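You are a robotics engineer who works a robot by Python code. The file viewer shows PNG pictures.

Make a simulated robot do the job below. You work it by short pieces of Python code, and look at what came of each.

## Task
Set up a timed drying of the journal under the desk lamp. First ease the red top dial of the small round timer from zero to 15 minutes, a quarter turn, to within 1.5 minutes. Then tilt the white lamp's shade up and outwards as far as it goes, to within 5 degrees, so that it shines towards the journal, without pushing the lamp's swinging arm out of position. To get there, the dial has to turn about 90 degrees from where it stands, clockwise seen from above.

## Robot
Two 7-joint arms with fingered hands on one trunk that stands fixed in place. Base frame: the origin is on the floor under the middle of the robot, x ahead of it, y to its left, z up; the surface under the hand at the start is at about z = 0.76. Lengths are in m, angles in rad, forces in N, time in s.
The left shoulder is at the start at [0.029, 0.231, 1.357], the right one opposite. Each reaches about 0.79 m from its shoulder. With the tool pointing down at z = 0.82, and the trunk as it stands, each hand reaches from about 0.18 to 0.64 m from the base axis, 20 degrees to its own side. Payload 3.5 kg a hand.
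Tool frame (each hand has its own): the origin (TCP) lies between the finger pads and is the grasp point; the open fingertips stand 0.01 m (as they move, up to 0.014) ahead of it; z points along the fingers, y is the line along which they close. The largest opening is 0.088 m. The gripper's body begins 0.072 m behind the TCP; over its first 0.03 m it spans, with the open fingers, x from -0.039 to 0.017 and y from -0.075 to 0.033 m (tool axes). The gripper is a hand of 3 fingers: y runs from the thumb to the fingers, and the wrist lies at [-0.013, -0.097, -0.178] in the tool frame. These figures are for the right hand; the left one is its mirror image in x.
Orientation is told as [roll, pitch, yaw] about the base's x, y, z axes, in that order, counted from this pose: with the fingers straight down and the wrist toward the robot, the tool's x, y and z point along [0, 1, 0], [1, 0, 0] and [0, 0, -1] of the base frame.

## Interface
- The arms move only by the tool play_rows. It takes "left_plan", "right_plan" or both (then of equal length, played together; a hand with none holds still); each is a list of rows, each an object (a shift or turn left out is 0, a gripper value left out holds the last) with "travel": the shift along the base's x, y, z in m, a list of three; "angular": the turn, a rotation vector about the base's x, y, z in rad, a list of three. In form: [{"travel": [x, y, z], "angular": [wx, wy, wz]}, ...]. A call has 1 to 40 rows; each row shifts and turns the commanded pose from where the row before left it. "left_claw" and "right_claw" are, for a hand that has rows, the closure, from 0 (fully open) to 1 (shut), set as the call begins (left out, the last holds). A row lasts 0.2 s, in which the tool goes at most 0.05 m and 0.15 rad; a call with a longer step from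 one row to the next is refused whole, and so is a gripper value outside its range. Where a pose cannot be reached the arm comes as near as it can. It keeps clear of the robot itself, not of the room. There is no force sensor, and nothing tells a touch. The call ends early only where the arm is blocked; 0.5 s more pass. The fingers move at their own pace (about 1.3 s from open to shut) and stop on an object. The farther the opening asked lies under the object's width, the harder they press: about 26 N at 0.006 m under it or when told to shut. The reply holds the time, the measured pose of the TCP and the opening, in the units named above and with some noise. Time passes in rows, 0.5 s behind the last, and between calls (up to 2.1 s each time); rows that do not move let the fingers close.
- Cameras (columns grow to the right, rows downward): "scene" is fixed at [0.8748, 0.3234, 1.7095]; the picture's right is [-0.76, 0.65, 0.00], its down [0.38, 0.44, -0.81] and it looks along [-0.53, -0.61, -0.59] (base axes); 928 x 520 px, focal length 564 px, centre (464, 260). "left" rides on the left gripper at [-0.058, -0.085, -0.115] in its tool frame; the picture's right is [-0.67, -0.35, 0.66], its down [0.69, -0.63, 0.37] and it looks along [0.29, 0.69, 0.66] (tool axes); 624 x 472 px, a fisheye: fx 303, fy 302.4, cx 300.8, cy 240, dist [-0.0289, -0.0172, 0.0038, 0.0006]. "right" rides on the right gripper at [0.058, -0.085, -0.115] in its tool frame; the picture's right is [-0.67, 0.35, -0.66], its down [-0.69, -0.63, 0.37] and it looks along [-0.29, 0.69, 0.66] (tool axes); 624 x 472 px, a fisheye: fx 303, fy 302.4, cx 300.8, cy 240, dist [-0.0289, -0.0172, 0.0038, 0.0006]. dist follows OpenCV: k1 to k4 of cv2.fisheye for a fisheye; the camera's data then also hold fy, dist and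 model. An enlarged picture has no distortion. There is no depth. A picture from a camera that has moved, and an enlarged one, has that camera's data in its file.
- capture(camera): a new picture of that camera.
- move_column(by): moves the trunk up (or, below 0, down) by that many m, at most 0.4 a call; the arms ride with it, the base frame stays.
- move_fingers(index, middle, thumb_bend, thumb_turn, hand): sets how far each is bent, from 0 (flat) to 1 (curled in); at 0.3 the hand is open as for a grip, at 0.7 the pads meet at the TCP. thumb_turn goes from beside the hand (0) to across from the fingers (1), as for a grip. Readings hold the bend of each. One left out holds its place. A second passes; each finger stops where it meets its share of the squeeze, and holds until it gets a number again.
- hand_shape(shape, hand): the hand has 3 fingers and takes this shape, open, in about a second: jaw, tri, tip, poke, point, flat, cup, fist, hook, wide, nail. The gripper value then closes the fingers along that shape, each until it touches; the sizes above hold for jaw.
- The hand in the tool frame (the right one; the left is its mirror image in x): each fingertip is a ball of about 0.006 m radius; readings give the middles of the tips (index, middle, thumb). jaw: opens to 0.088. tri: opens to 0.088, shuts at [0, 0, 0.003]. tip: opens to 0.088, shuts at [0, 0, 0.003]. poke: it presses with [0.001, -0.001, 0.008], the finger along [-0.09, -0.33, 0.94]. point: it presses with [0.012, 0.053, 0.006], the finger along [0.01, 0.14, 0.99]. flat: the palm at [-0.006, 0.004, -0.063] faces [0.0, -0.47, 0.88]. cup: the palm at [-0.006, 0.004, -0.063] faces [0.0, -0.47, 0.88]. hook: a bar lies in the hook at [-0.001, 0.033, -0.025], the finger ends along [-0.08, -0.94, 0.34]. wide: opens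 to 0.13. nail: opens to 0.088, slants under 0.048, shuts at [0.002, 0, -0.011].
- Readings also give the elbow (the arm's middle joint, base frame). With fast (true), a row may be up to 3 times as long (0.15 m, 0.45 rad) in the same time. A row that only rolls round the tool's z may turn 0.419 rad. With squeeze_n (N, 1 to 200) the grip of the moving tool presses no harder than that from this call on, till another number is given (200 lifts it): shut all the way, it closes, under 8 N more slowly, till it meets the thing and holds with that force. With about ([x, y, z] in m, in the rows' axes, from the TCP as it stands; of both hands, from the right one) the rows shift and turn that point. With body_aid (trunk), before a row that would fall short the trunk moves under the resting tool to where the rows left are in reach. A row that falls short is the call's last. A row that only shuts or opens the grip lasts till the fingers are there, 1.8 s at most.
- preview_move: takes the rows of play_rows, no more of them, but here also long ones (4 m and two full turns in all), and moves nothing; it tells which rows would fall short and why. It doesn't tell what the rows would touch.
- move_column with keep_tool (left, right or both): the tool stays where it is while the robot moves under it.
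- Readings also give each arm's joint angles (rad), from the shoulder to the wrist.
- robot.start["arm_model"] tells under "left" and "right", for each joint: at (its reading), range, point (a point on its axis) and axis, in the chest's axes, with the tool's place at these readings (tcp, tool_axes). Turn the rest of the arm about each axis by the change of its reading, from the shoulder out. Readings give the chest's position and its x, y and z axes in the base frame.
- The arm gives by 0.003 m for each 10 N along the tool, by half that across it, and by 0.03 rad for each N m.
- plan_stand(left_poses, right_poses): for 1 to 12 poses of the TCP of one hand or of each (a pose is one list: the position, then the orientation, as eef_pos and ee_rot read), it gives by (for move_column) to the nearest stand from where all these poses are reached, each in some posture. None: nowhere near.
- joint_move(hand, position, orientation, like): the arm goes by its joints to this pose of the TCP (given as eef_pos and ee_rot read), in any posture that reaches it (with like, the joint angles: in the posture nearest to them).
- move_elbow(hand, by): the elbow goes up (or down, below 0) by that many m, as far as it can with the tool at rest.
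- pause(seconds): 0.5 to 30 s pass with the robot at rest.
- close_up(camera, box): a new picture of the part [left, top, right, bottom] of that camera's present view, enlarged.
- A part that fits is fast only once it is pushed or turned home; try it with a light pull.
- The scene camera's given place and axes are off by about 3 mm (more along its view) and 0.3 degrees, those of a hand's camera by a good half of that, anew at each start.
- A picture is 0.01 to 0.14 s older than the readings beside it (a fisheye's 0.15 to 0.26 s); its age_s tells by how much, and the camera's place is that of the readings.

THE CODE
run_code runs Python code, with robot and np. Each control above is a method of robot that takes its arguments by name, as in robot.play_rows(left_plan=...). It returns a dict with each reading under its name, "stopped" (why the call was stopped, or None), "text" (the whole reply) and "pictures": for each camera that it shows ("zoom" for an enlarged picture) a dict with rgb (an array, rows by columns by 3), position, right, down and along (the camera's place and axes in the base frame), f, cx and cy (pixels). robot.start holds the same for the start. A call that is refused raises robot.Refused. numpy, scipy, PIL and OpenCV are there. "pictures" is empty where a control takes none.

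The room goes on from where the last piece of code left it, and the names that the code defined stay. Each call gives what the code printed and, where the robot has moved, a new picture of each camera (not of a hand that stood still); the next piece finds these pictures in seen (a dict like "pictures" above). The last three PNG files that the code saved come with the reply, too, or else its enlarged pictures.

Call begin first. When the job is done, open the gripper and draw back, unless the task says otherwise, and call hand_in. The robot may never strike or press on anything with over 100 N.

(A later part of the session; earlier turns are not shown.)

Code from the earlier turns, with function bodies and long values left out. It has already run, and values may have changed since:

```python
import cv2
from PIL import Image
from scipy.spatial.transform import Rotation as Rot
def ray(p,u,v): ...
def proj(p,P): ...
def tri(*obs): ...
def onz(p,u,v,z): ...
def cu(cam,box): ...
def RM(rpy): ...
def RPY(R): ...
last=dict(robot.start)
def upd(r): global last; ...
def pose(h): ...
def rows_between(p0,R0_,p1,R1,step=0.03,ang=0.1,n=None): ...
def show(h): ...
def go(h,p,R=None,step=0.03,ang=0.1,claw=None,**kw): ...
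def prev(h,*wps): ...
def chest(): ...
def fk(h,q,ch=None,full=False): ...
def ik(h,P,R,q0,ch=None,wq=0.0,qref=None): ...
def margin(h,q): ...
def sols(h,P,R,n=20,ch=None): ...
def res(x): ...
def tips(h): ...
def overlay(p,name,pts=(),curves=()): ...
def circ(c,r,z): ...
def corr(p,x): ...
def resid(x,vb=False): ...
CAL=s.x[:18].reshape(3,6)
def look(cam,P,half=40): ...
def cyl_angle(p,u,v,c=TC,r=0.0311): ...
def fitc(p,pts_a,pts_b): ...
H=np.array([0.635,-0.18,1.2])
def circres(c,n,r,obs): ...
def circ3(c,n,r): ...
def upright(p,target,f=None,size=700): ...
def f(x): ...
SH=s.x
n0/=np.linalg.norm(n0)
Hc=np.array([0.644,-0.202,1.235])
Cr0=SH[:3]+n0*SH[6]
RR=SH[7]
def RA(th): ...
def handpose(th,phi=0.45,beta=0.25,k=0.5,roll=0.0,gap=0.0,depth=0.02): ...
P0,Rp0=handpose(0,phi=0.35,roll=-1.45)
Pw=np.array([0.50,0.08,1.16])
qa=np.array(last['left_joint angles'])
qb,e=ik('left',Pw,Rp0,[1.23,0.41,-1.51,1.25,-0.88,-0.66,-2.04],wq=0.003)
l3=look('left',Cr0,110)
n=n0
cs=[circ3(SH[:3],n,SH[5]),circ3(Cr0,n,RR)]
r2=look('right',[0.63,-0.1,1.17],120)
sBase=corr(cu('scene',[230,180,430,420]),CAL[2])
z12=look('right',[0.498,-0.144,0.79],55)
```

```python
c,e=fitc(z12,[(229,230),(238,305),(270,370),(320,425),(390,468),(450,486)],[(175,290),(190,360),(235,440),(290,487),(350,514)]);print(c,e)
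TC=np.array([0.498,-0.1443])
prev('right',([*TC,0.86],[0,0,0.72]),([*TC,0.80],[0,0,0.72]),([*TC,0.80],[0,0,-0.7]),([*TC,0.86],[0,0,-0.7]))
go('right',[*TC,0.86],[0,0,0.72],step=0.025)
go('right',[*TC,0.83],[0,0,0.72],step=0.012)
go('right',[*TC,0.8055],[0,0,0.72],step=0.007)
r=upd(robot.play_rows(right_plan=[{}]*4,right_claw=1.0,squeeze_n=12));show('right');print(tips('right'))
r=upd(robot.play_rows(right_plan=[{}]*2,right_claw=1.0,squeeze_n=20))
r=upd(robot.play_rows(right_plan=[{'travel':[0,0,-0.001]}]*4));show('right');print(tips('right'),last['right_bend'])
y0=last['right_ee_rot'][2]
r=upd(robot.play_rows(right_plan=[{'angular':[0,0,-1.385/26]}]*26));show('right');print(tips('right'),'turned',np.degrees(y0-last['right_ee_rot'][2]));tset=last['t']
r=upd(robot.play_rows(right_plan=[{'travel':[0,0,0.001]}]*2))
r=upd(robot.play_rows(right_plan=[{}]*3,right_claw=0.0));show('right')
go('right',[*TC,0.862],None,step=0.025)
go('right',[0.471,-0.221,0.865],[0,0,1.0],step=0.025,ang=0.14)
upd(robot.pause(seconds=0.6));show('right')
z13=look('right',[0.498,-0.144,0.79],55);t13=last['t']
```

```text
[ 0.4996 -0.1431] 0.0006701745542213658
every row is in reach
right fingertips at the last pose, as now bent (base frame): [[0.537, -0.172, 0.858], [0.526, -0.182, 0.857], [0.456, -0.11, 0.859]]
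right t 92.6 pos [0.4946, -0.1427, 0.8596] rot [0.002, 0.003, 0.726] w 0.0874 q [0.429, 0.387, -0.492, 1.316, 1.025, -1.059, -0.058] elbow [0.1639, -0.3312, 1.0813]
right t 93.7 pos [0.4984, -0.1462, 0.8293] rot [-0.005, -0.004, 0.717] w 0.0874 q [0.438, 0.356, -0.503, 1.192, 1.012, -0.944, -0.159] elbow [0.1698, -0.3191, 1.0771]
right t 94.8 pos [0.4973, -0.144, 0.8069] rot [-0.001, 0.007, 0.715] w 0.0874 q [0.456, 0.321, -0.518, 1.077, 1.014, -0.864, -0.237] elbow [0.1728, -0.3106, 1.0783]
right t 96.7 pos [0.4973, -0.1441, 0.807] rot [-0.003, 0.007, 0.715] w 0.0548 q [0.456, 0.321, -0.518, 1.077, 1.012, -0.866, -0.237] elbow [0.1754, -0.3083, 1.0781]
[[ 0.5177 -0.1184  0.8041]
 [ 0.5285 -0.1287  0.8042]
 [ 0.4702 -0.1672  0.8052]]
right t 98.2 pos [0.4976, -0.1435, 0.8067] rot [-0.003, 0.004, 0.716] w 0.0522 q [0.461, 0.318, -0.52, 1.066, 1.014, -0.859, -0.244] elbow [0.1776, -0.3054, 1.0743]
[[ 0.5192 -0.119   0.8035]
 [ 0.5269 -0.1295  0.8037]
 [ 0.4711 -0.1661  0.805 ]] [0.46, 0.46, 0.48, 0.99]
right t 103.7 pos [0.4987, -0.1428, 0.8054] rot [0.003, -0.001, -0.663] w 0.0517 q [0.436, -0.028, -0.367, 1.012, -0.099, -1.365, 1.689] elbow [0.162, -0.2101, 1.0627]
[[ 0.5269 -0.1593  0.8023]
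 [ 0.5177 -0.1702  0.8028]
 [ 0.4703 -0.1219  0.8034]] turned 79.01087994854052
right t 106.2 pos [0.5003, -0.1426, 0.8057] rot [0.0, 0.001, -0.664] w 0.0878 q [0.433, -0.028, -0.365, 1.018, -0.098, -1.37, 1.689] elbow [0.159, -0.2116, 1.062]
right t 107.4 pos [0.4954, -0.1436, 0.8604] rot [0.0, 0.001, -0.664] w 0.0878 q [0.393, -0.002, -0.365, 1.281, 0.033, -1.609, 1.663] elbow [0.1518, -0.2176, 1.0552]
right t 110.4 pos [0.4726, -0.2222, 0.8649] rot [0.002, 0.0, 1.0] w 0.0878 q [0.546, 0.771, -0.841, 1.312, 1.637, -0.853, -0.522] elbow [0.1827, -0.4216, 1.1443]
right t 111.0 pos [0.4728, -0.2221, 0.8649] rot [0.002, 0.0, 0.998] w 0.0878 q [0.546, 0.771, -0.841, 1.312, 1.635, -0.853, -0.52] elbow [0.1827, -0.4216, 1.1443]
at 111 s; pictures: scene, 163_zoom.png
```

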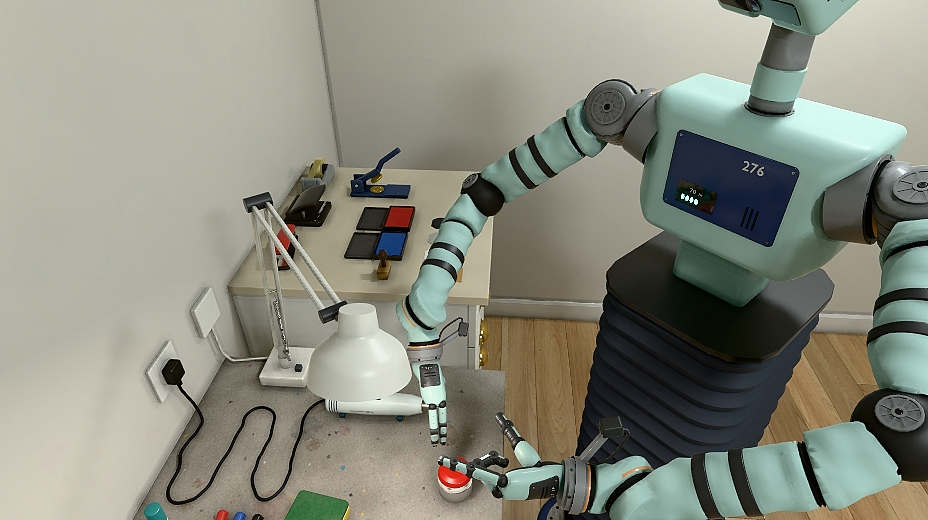

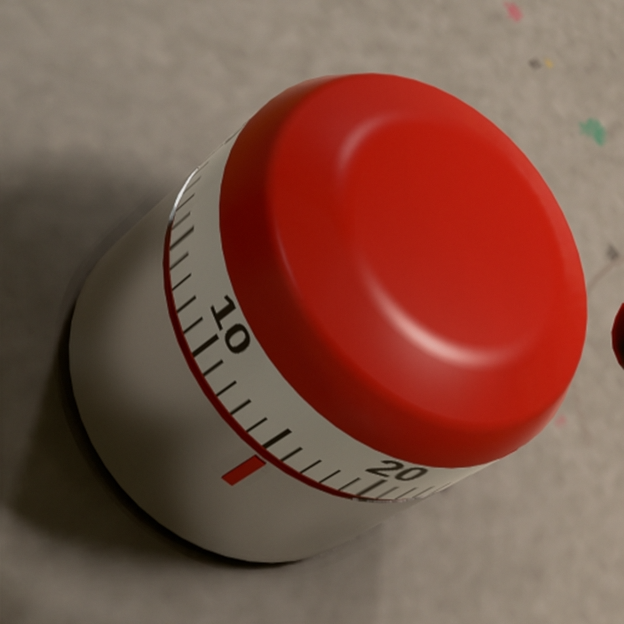

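```python
FT=np.array([-0.0053,0.0544,0.0014])
KW=dict(phi=0.35,roll=-1.45,k=0.5,beta=0.2)
def both(lp,rp,step=0.04,ang=0.13):
    L=rows_between(*pose('left'),*lp,step,ang);Rr=rows_between(*pose('right'),*rp,step,ang);n=max(len(L),len(Rr))
    r=upd(robot.play_rows(left_plan=rows_between(*pose('left'),*lp,n=n),right_plan=rows_between(*pose('right'),*rp,n=n)));show('left');show('right');return r
both(handpose(0,gap=0.03,depth=-0.03,**KW),(np.array([0.40,-0.28,0.97]),RM([0,0,0.6])))
both(handpose(0,gap=0.014,depth=0.02,**KW),(np.array([0.4405,-0.2768,1.1766]),RM([-0.01,-0.75,0.407])))
upd(robot.pause(seconds=0.5));show('left');show('right')
def model(th,dH=np.zeros(3)):
    Rm=RA(th);nn=Rm@n0
    return [circ3(Hc+dH+Rm@(SH[:3]-Hc),nn,SH[5]),circ3(Hc+dH+Rm@(Cr0-Hc),nn,RR)]
def views(th):
    global rv,sv,lv
    rv=look('right',[0.64,-0.15,1.22],115);sv=corr(cu('scene',[230,180,430,420]),CAL[2])
    lv=look('left',Hc+RA(th)@(Cr0-Hc),150)
    ru=upright(rv,[0.64,-0.16,1.22],1000)
    E0=[[0.6252,-0.1997,1.2356]]
    overlay(ru,'o1.png',list(tips('left')[:1])+E0,model(th));overlay(lv,'o2.png',tips('left')[:1],model(th))
    a=sv['rgb'].astype(int);b=sBase['rgb'].astype(int)
    Image.fromarray(np.stack([a.mean(2),b.mean(2),b.mean(2)],2).astype(np.uint8)).save('o3.png')
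views(0)
```

```text
left t 113.0 pos [0.5833, -0.0546, 1.1333] rot [-1.558, -0.118, 0.1] w 0.0895 q [1.19, 0.55, -1.566, 1.271, -1.241, -0.63, -1.82] elbow [0.3082, 0.3137, 1.2422]
right t 113.0 pos [0.3986, -0.2819, 0.9701] rot [-0.002, 0.0, 0.601] w 0.0878 q [0.304, 1.211, -0.688, 1.993, 1.206, -0.859, 0.414] elbow [0.0981, -0.5092, 1.2206]
left t 115.4 pos [0.5913, -0.1018, 1.152] rot [-1.564, -0.123, 0.097] w 0.0895 q [1.234, 0.431, -1.534, 1.18, -1.169, -0.586, -1.901] elbow [0.3179, 0.2777, 1.2469]
right t 115.4 pos [0.4436, -0.2774, 1.1756] rot [-0.003, -0.75, 0.401] w 0.0878 q [-0.056, 1.112, -0.044, 2.285, 0.707, -0.531, 0.703] elbow [0.0258, -0.5082, 1.1912]
left t 115.9 pos [0.5913, -0.1018, 1.152] rot [-1.564, -0.123, 0.097] w 0.0895 q [1.234, 0.431, -1.534, 1.18, -1.169, -0.586, -1.901] elbow [0.3179, 0.2777, 1.2469]
right t 115.9 pos [0.4434, -0.2774, 1.1757] rot [-0.003, -0.75, 0.401] w 0.0878 q [-0.056, 1.112, -0.044, 2.285, 0.707, -0.531, 0.705] elbow [0.0258, -0.5095, 1.1925]
at 116 s; pictures: scene, right, left, o1.png, o2.png, o3.png
```

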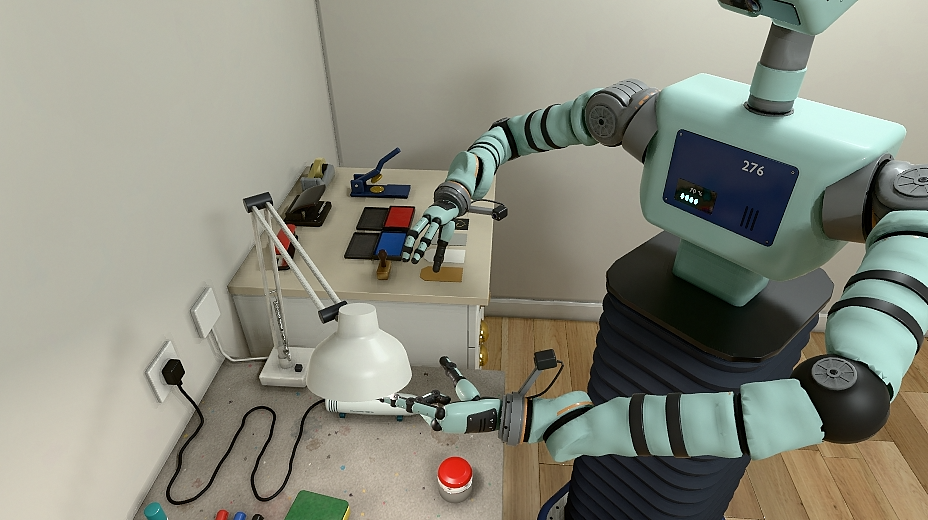

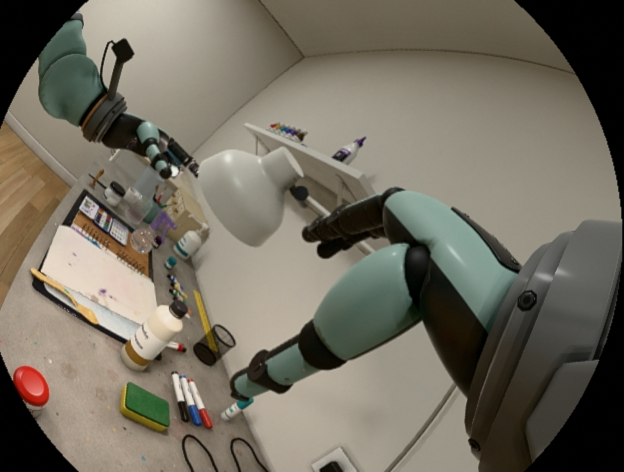

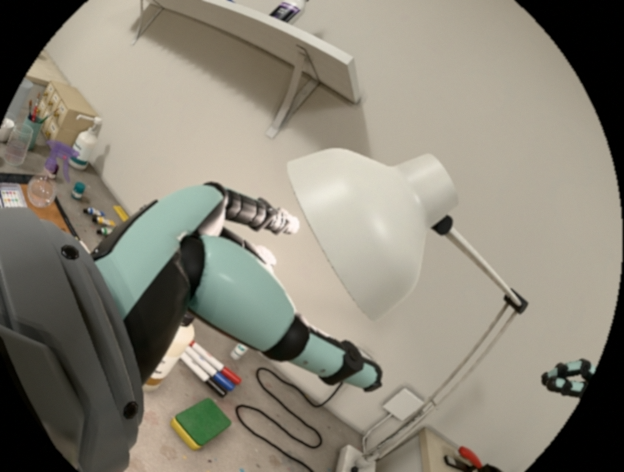

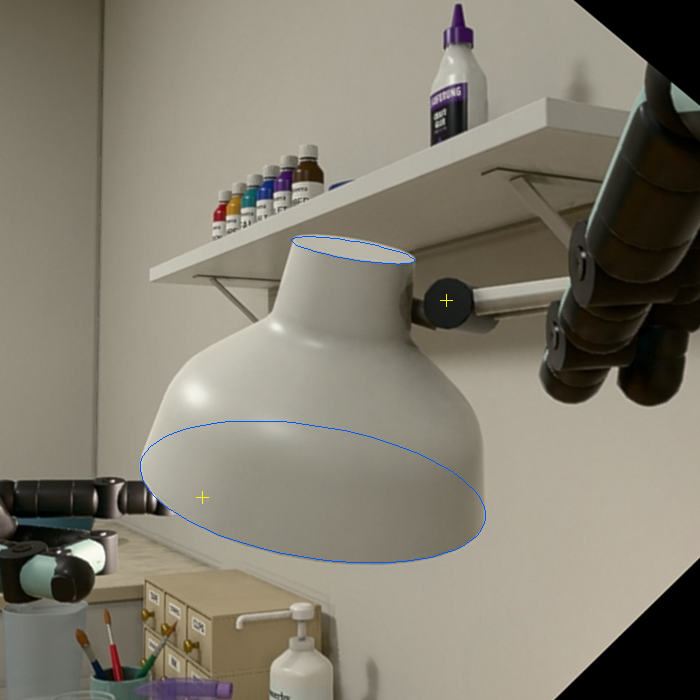

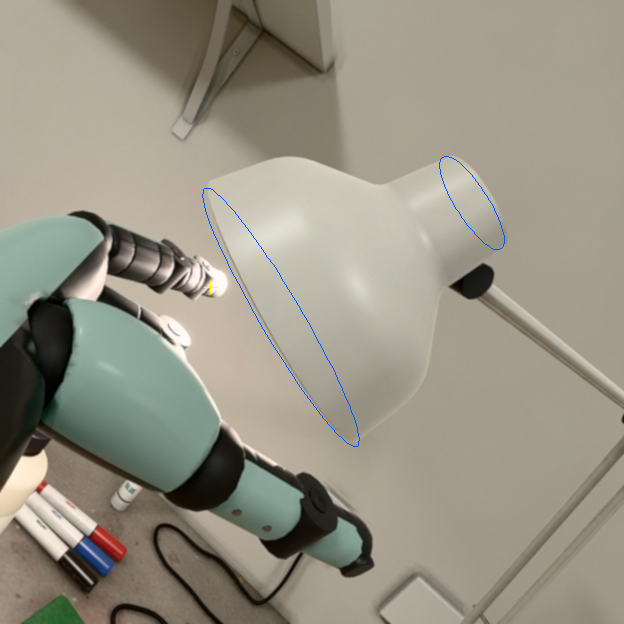

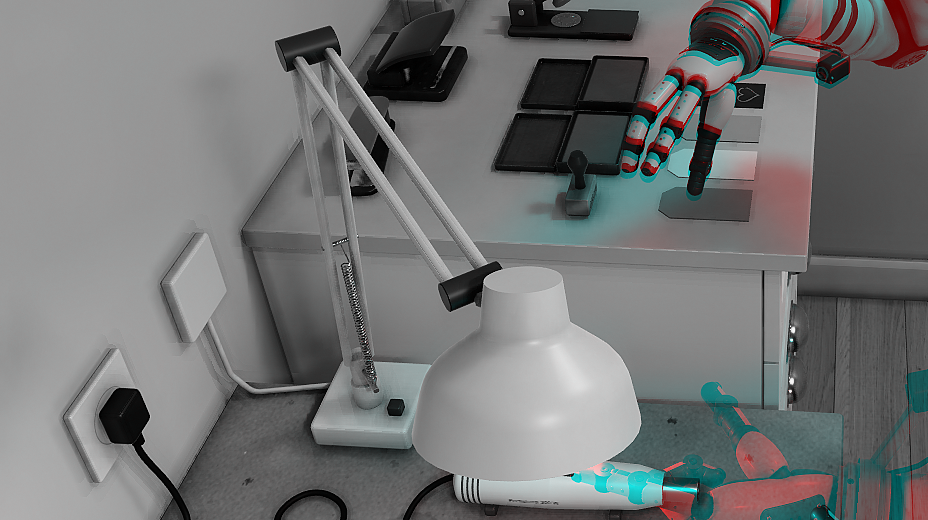

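```python
def arc(th0,th1,dth=np.radians(2),**kw):
    n=max(1,int(np.ceil(abs(th1-th0)/dth)));rows=[];K={**KW,**kw}
    for i in range(n):
        a=handpose(th0+(th1-th0)*i/n,**K);b=handpose(th0+(th1-th0)*(i+1)/n,**K)
        rows+=rows_between(*a,*b,n=1)
    return rows
rows=rows_between(*pose('left'),*handpose(0,**KW),n=4)+arc(0,np.radians(6),np.radians(1.5))
upd(robot.play_rows(left_plan=rows));upd(robot.pause(seconds=0.5));show('left');TH=np.radians(6)
print(handpose(TH,**KW)[0],last['left_fingertips'],last['left_bend'])
views(TH)
```

```text
left t 118.5 pos [0.5856, -0.0978, 1.1763] rot [-1.506, -0.14, 0.095] w 0.0877 q [1.309, 0.51, -1.567, 1.311, -0.967, -0.564, -2.098] elbow [0.3239, 0.2921, 1.2747]
[ 0.5863 -0.0976  1.1754] [[-0.0032, 0.052, 0.0021], [0.0074, -0.0093, -0.0449], [-0.0035, -0.0516, 0.0018]] [0.28, 0.97, 0.3, 0.97]
at 118 s; pictures: scene, left, o1.png, o2.png, o3.png
```

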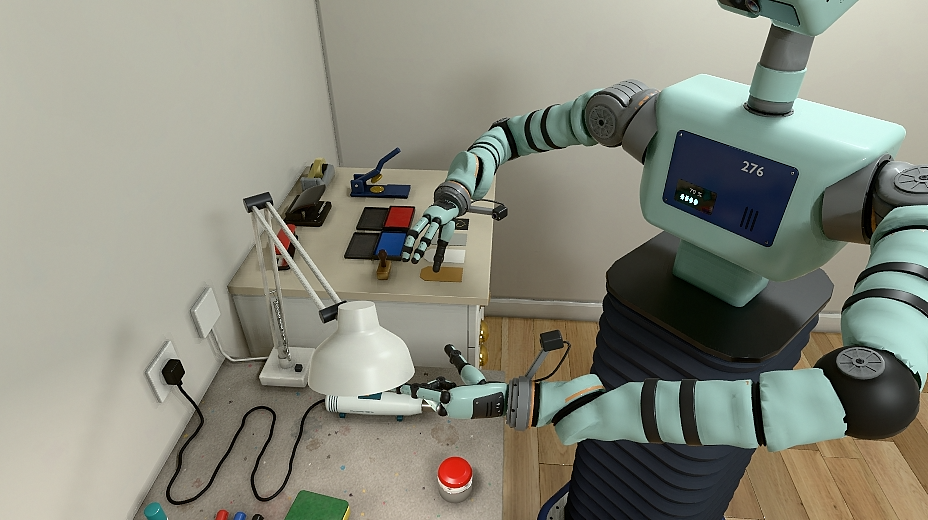

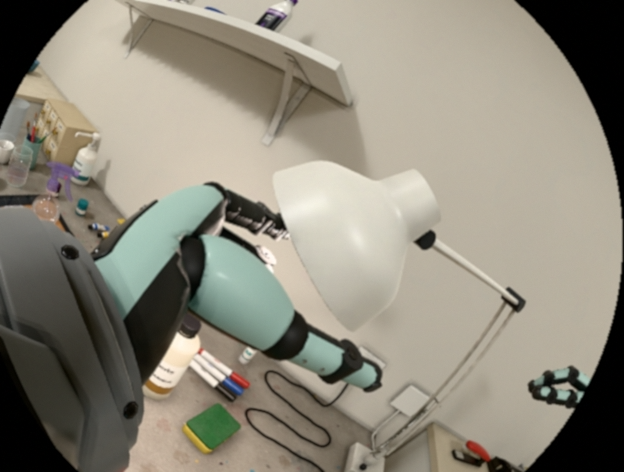

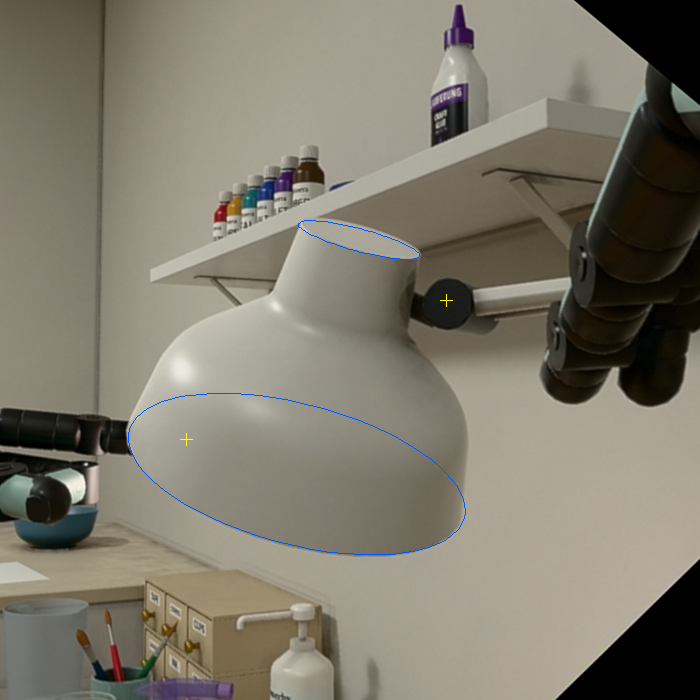

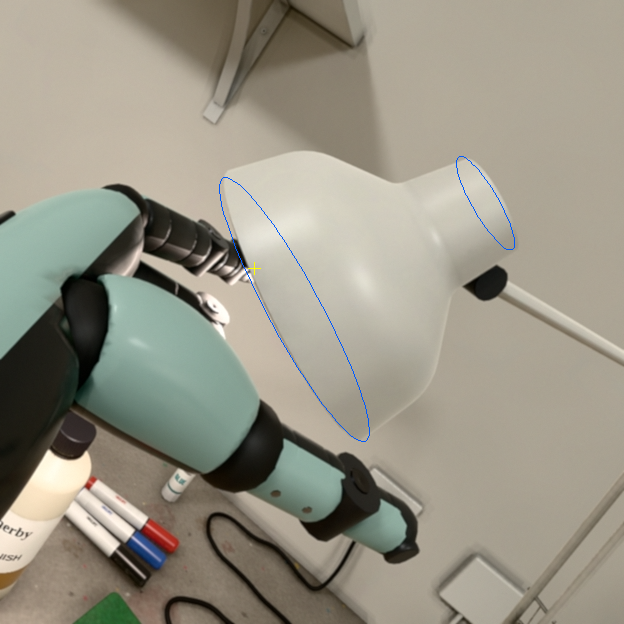

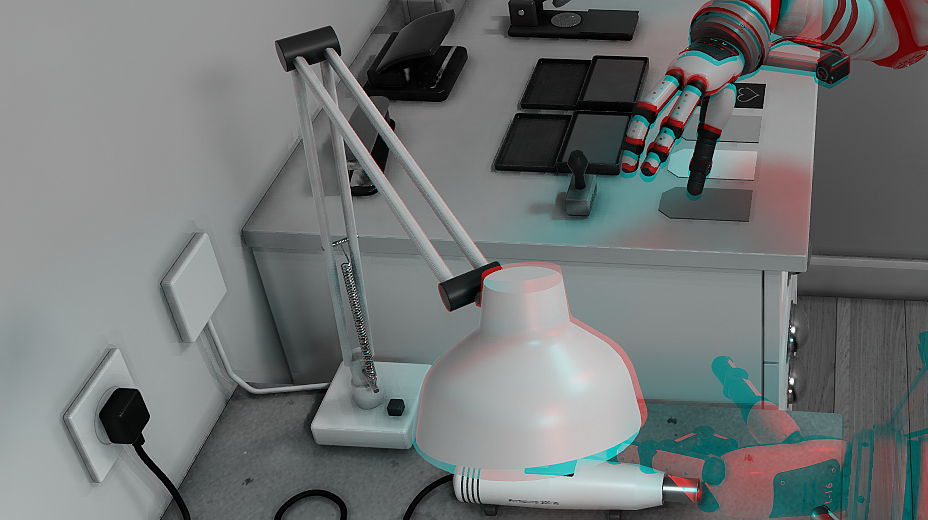

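```python
from scipy.ndimage import map_coordinates, gaussian_filter
def gray(p):return p['rgb'].astype(np.float32).mean(2)
def shade_angle(p,th0,rng_=10,dH=np.zeros(3)):
    g=gaussian_filter(gray(p),1.0);gy,gx=np.gradient(g);best=[]
    ths=th0+np.radians(np.arange(-rng_,rng_+.01,0.25))
    for th in ths:
        sc=0
        for c in model(th,dH):
            uv=proj(p,c);t=np.gradient(uv,axis=0);t/=np.linalg.norm(t,axis=1)[:,None]
            d=map_coordinates(gx,[uv[:,1],uv[:,0]],order=1)*t[:,1]-map_coordinates(gy,[uv[:,1],uv[:,0]],order=1)*t[:,0]
            sc+=np.minimum(np.abs(d),5).sum()
        best.append(sc)
    best=gaussian_filter(np.array(best),1.5);return np.degrees(ths[np.argmax(best)])
def shift(a,b,box,m=25):
    x0,y0,x1,y1=box;T_=gray(a)[y0:y1,x0:x1];S_=gray(b)[y0-m:y1+m,x0-m:x1+m]
    r=cv2.matchTemplate(S_,T_,cv2.TM_CCOEFF_NORMED);_,mx,_,(u,v)=cv2.minMaxLoc(r)
    def sub(l,c,r_):return 0.5*(l-r_)/(l-2*c+r_)
    du=sub(*r[v,u-1:u+2]) if 0<u<2*m else 0;dv=sub(*r[v-1:v+2,u]) if 0<v<2*m else 0
    return np.array([u+du-m,v+dv-m]),mx
rb0=upright(rv,[0.6252,-0.1997,1.2356],1000,200);RBOX=None
def meas(th):
    global rv,sv
    rv=look('right',[0.64,-0.15,1.22],115);sv=corr(cu('scene',[230,180,430,420]),CAL[2])
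    rb=upright(rv,[0.6252,-0.1997,1.2356],1000,200)
    d,q=shift(rb0,rb,(85,80,175,128));e,q2=shift(sBase,sv,(270,26,345,80));h,q3=shift(sBase,sv,(425,255,468,316))
    ang=shade_angle(rv,th)
    print('t',last['t'],'cmd %.1f shade %.1f'%(np.degrees(th),ang),'hinge mm (right cam)',(d*0.33).round(1),round(q,2),'scene px hinge',h.round(1),round(q3,2),'elbow',e.round(1),round(q2,2),'index',last['left_fingertips'][0],'poserr',(pose('left')[0]-handpose(th,**KW)[0]).round(4))
    return ang,np.linalg.norm(d)*0.33,np.linalg.norm(h)
meas(TH)
for i in range(6):
    r=upd(robot.play_rows(left_plan=arc(TH,TH+np.radians(4),np.radians(1.4))));TH+=np.radians(4)
    upd(robot.pause(seconds=0.5))
    ang,dm,hp=meas(TH)
    if r['stopped'] or dm>1.8 or hp>3 or np.degrees(TH)-ang>2.5:break
views(np.radians(ang))
```

```text
t 118.5 cmd 6.0 shade 6.8 hinge mm (right cam) [ 0. -0.] 1.0 scene px hinge [ 0.9 -0.4] 0.98 elbow [ 0.2 -0.2] 0.98 index [-0.0032, 0.052, 0.0021] poserr [-0.0007 -0.0002  0.0009]
t 120.1 cmd 10.0 shade 10.3 hinge mm (right cam) [-0.1 -0.4] 1.0 scene px hinge [ 0.8 -0.2] 0.98 elbow [ 0.1 -0.1] 0.99 index [-0.0049, 0.0604, -0.0028] poserr [-0.0002  0.0002  0.0004]
t 121.6 cmd 14.0 shade 13.3 hinge mm (right cam) [-0.1 -0.5] 0.99 scene px hinge [ 0.8 -0.2] 0.98 elbow [ 0.2 -0.1] 0.99 index [-0.0044, 0.0596, -0.0025] poserr [-0.0003  0.0009  0.0006]
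t 122.9 cmd 18.0 shade 17.2 hinge mm (right cam) [-0.1 -0.3] 1.0 scene px hinge [ 0.9 -0.3] 0.97 elbow [ 0.2 -0.2] 0.99 index [-0.0044, 0.0596, -0.0025] poserr [-0.0003  0.0005  0.0007]
t 124.5 cmd 22.0 shade 21.0 hinge mm (right cam) [-0.3 -0.4] 0.99 scene px hinge [ 1.3 -0.5] 0.96 elbow [ 0.3 -0.2] 0.98 index [-0.0044, 0.0596, -0.0025] poserr [ 0. -0. -0.]
t 126.0 cmd 26.0 shade 25.2 hinge mm (right cam) [-0.2 -0.3] 0.99 scene px hinge [ 1.4 -0.6] 0.95 elbow [ 0.4 -0.2] 0.97 index [-0.0044, 0.0596, -0.0025] poserr [-0.0006 -0.0009  0.0002]
t 127.3 cmd 30.0 shade 29.2 hinge mm (right cam) [-0.1 -0.5] 0.98 scene px hinge [ 1.7 -0.6] 0.95 elbow [ 0.4 -0.3] 0.97 index [-0.0044, 0.0596, -0.0025] poserr [-0.0002  0.0011  0.0004]
at 127 s; pictures: scene, left, o1.png, o2.png, o3.png
```

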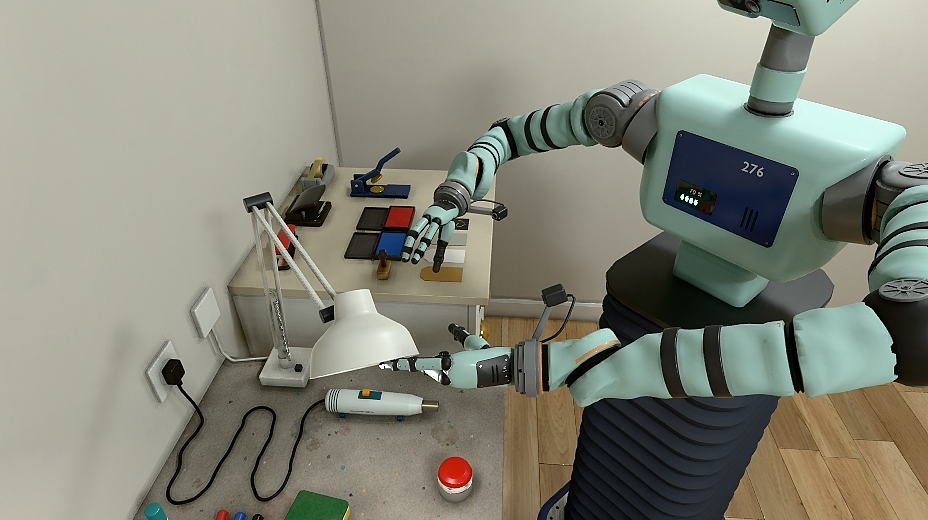

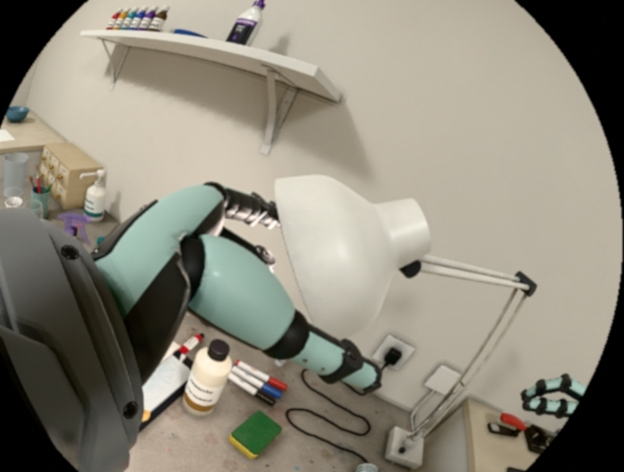

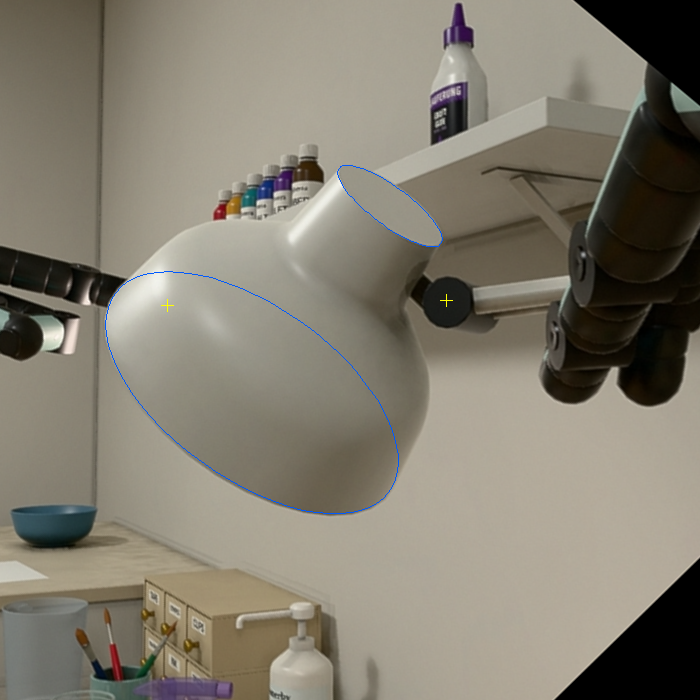

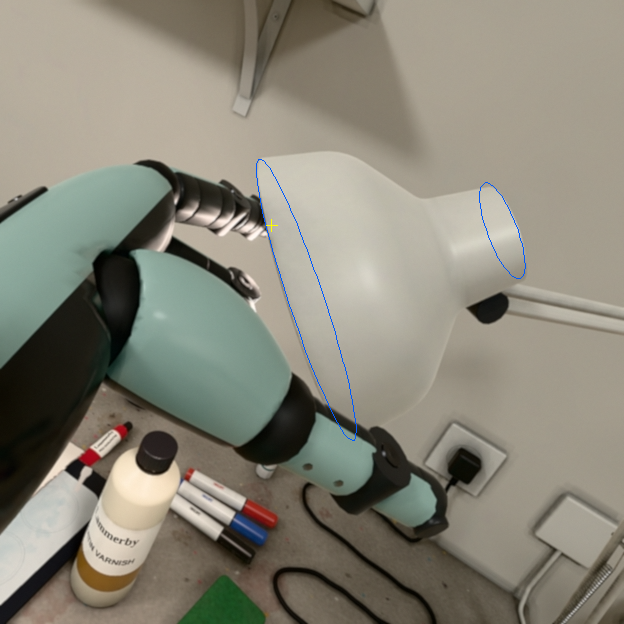

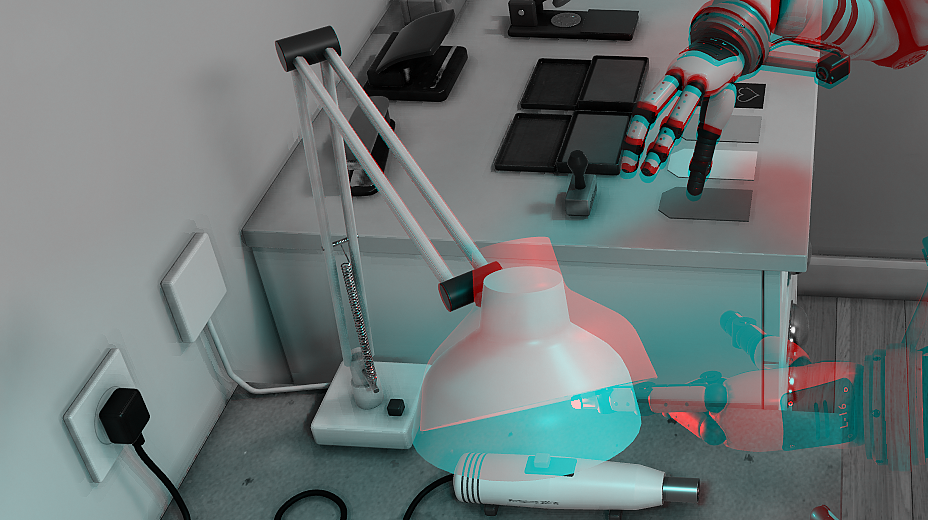

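```python
print(robot.preview_move(left_plan=arc(TH,np.radians(86),np.radians(4)))['text'])
for i in range(7):
    r=upd(robot.play_rows(left_plan=arc(TH,TH+np.radians(4),np.radians(1.4))));TH+=np.radians(4)
    upd(robot.pause(seconds=0.5))
    ang,dm,hp=meas(TH)
    if r['stopped'] or dm>1.8 or np.degrees(TH)-ang>2.5:break
views(np.radians(ang));show('left')
```

```text
every row is in reach
left fingertips at the last pose, as now bent (base frame): [[0.639, -0.145, 1.338], [0.568, -0.103, 1.342], [0.531, -0.143, 1.309]]
t 128.9 cmd 34.0 shade 33.5 hinge mm (right cam) [-0.4 -0.5] 0.98 scene px hinge [ 2.4 -1. ] 0.95 elbow [ 0.8 -0. ] 0.98 index [-0.0044, 0.0596, -0.0025] poserr [-0.0002  0.0008  0.0005]
t 130.2 cmd 38.0 shade 37.0 hinge mm (right cam) [-0.4 -0.5] 0.97 scene px hinge [ 2.3 -1.2] 0.9 elbow [ 0.8 -0. ] 0.98 index [-0.0044, 0.0596, -0.0025] poserr [-0.0003  0.     -0.0001]
t 131.8 cmd 42.0 shade 40.8 hinge mm (right cam) [-0.5 -0.4] 0.97 scene px hinge [ 0.8 -3.1] 0.73 elbow [ 0.8 -0.1] 0.98 index [-0.0044, 0.0596, -0.0025] poserr [-0.0003  0.0002  0.0013]
t 133.3 cmd 46.0 shade 44.7 hinge mm (right cam) [-0.5 -0.5] 0.97 scene px hinge [ -3.2 -10. ] 0.57 elbow [ 1.  -0.2] 0.98 index [-0.004, 0.0616, -0.0037] poserr [-0.0009  0.001   0.0006]
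t 134.7 cmd 50.0 shade 45.5 hinge mm (right cam) [-0.8 -1.5] 0.97 scene px hinge [ -3.1 -11.6] 0.55 elbow [ 1.3 -0.5] 0.96 index [-0.0008, 0.0606, -0.0043] poserr [-0.001   0.0032  0.0012]
left t 134.7 pos [0.5862, -0.0921, 1.2658] rot [-1.127, -0.189, 0.033] w 0.0974 q [1.873, 0.616, -1.953, 1.497, -0.318, -0.422, -2.491] elbow [0.3163, 0.2776, 1.4406]
at 135 s; pictures: scene, left, o1.png, o2.png, o3.png
```

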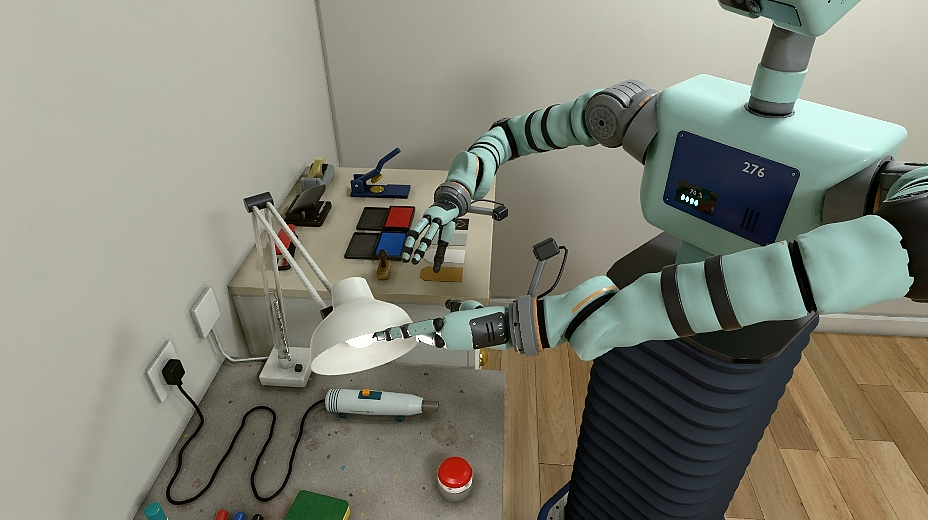

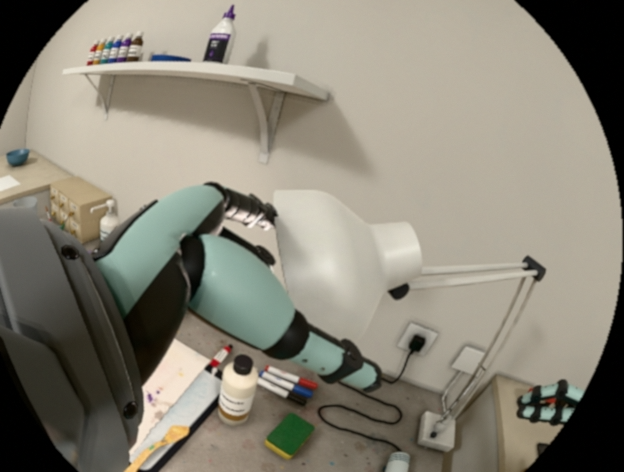

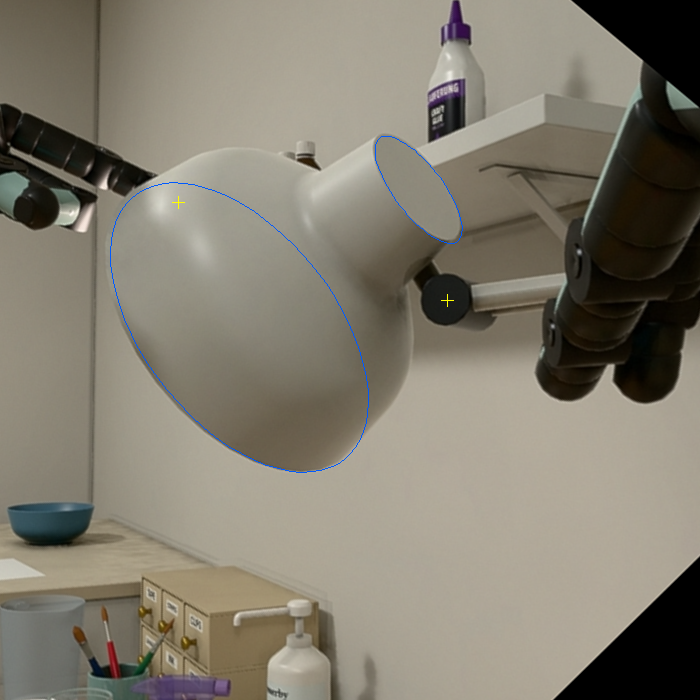

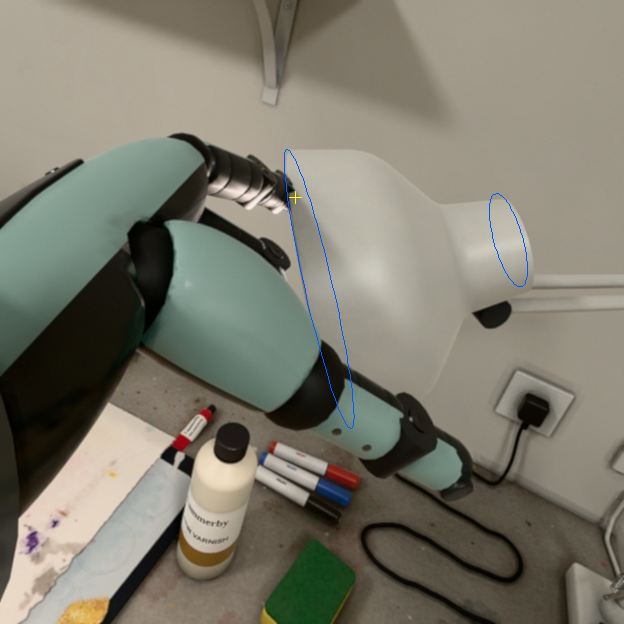

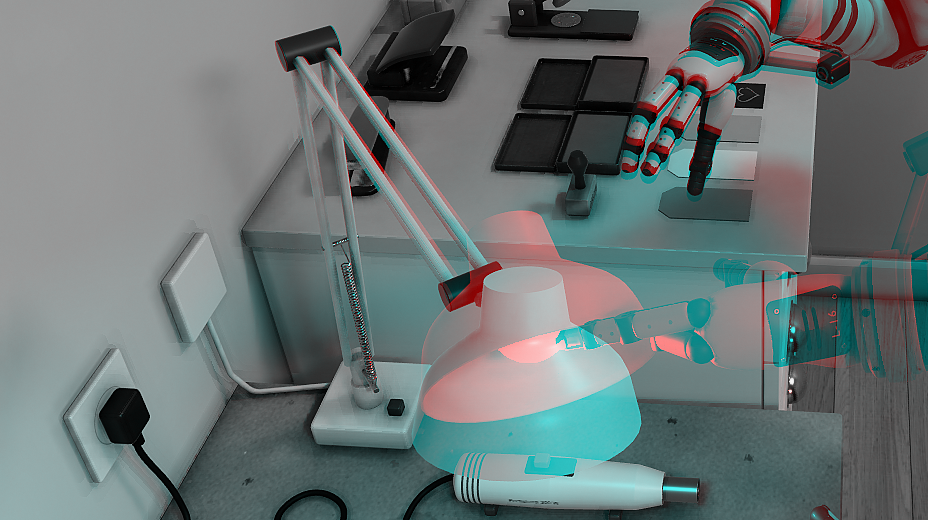

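```python
th=np.radians(45.3);Cr=Hc+RA(th)@(Cr0-Hc);nn=RA(th)@n0
tp=tips('left')[0];d=tp-Cr;print('tip depth inside',-d@nn,'radial',np.linalg.norm(d-nn*(d@nn)))
for k_,t_ in zip(('middle','thumb'),tips('left')[1:]):
    d=t_-Cr;print(k_,-d@nn,np.linalg.norm(d-nn*(d@nn)))
print('rot err',Rot.from_matrix(pose('left')[1]@handpose(TH,**KW)[1].T).as_rotvec(),'axis',nn)
sz=look('scene',tp,45);overlay(sz,'o1.png',[tp],model(th))
lz=look('left',tp,50);overlay(lz,'o2.png',[tp],model(th))
```

```text
tip depth inside 0.001592783122431607 radial 0.055668724601932194
middle -0.01056151404952354 0.11258450589761716
thumb 0.03200086636963619 0.11858311867894102
rot err [-0.0034  0.0087  0.0056] axis [ 0.2904  0.8314 -0.4737]
at 135 s; pictures: o1.png, o2.png
```

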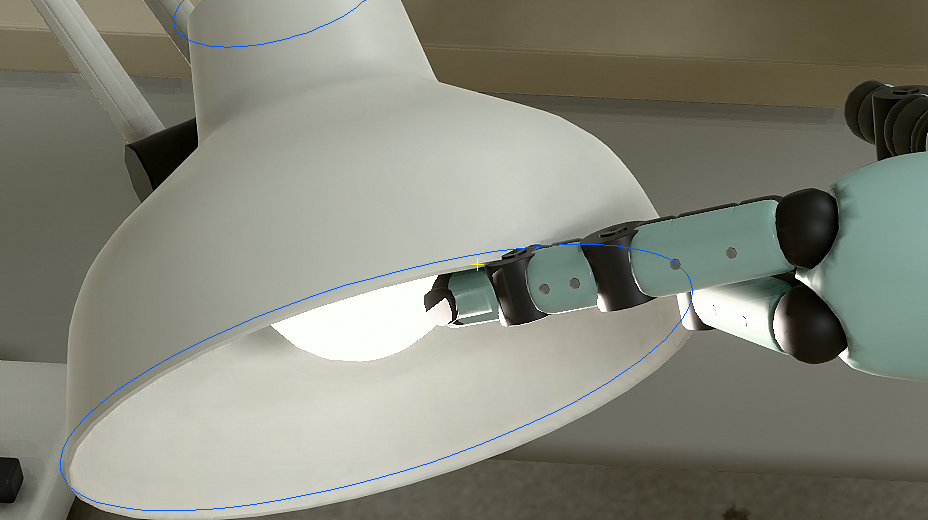

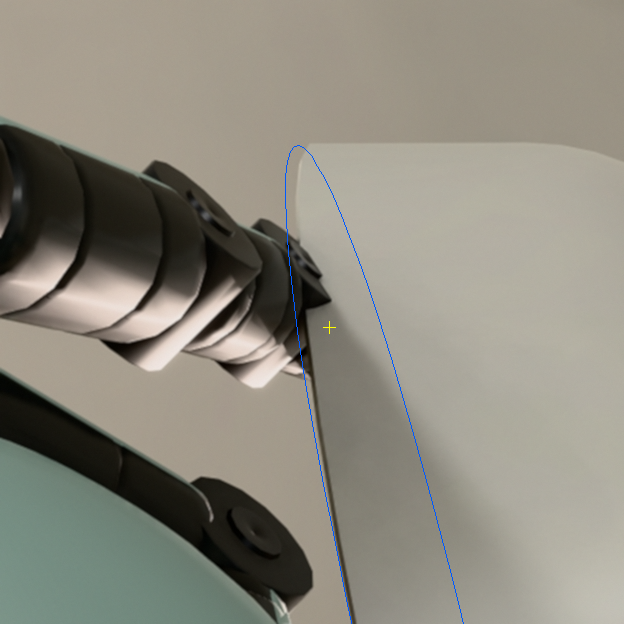

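```python
upd(robot.play_rows(left_plan=arc(TH,np.radians(39),np.radians(2.5))));TH=np.radians(39)
upd(robot.pause(seconds=0.6));meas(np.radians(45))
KW2={**KW,'k':0.7}
upd(robot.play_rows(left_plan=rows_between(*handpose(TH,**KW),*handpose(TH,depth=0.024,**KW2),n=3)))
upd(robot.pause(seconds=0.5));meas(np.radians(45))
for t_ in(45,47.5,49.5):
    upd(robot.play_rows(left_plan=arc(TH,np.radians(t_),np.radians(1.3),k=0.7,depth=0.024)));TH=np.radians(t_)
    upd(robot.pause(seconds=0.5));ang,dm,hp=meas(TH);print('   err',pose('left')[0]-handpose(TH,depth=0.024,**KW2)[0])
    if dm>2.5:break
sz=look('scene',tp,45);overlay(sz,'o1.png',[],model(np.radians(ang)))
```

```text
t 136.7 cmd 45.0 shade 44.0 hinge mm (right cam) [-1.7 -1.5] 0.97 scene px hinge [ -0.3 -10.8] 0.57 elbow [ 1.9 -0.4] 0.96 index [-0.0055, 0.0606, -0.0027] poserr [-0.0015  0.005  -0.0114]
t 138.1 cmd 45.0 shade 44.5 hinge mm (right cam) [-1.4 -1.4] 0.97 scene px hinge [ -0.3 -10.8] 0.57 elbow [ 1.9 -0.4] 0.96 index [-0.0055, 0.0606, -0.0027] poserr [ 0.0009  0.0021 -0.0172]
t 140.1 cmd 45.0 shade 44.2 hinge mm (right cam) [-1.5 -1.3] 0.97 scene px hinge [ -1.1 -11.7] 0.55 elbow [ 1.9 -0.4] 0.96 index [-0.0055, 0.0621, -0.0044] poserr [ 0.0003  0.0008 -0.0045]
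   err [-0.001  -0.0003  0.0001]
t 141.3 cmd 47.5 shade 44.0 hinge mm (right cam) [-1.7 -1.3] 0.98 scene px hinge [ -0.3 -11.1] 0.54 elbow [ 1.8 -0.5] 0.96 index [-0.0041, 0.0613, -0.004] poserr [-0.0004  0.0029 -0.006 ]
   err [-0.0016  0.0015 -0.0013]
t 142.5 cmd 49.5 shade 43.8 hinge mm (right cam) [-1.9 -1.4] 0.97 scene px hinge [ -0.2 -11.8] 0.55 elbow [ 1.9 -0.6] 0.97 index [-0.0011, 0.0607, -0.0042] poserr [-0.0004  0.0045 -0.0063]
   err [-0.0017  0.0027 -0.0014]
at 142 s; pictures: scene, left, o1.png
```

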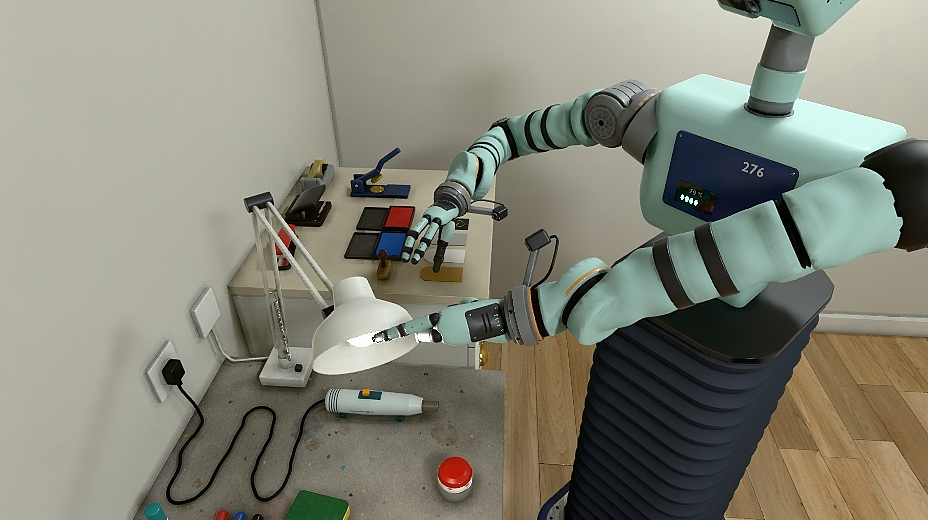

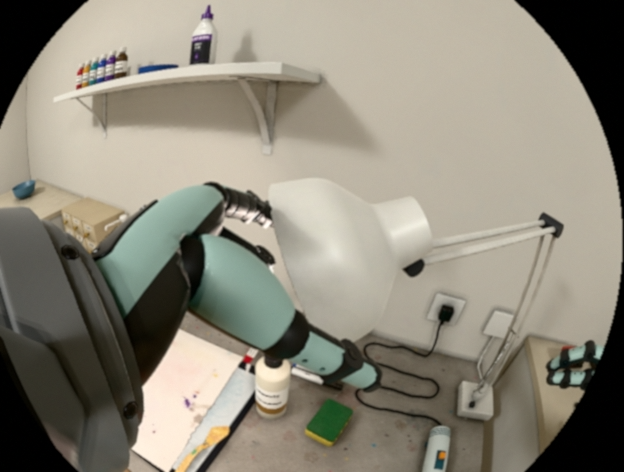

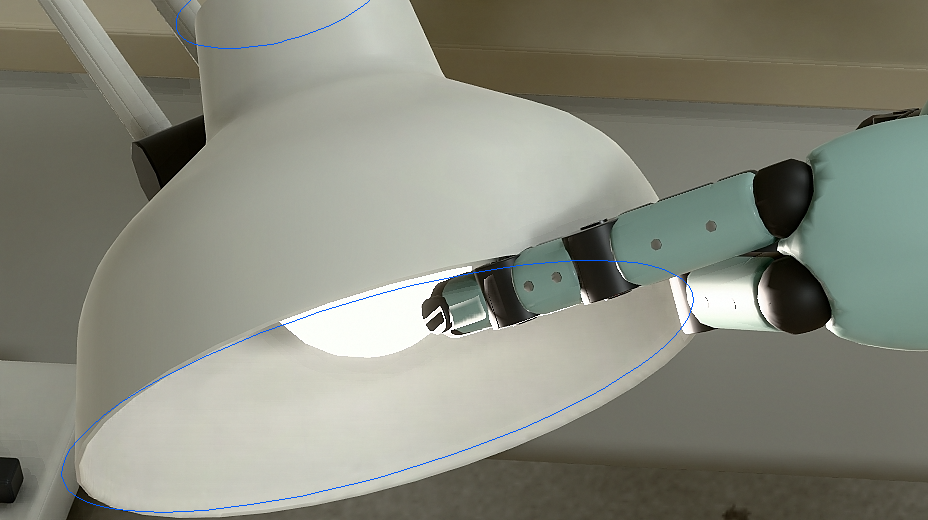

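```python
upd(robot.play_rows(left_plan=arc(TH,np.radians(40),np.radians(2.0),k=0.7,depth=0.024)+[{'travel':(0.015*np.array([0.0,0.88,-0.47])).tolist()}]*4))
go('left',[0.48,0.10,1.20],None,step=0.04)
upd(robot.pause(seconds=0.5));ang,dm,hp=meas(np.radians(45))
views(np.radians(ang))
sF=look('scene',[0.64,-0.17,1.22],70)
print('rods shift px',shift(sBase,sv,(380,170,440,230)),'base',shift(sBase,sv,(312,380,400,450)))
```

```text
left t 146.8 pos [0.4782, 0.1014, 1.2009] rot [-1.069, -0.206, 0.017] w 0.0978 q [1.656, 1.264, -1.998, 2.086, -0.75, -0.503, -2.494] elbow [0.2279, 0.4544, 1.4187]
t 147.3 cmd 45.0 shade 45.8 hinge mm (right cam) [ 0.  -0.5] 0.97 scene px hinge [  1.8 -10.8] 0.59 elbow [ 2.1 -0.8] 0.97 index [-0.0056, 0.0622, -0.0056] poserr [-0.1069  0.194  -0.0546]
rods shift px (array([ 2.0491, -7.1068], dtype=float32), 0.8778919577598572) base (array([ 0.0047, -0.0451], dtype=float32), 0.974781334400177)
at 147 s; pictures: scene, left, o1.png, o2.png, o3.png
```

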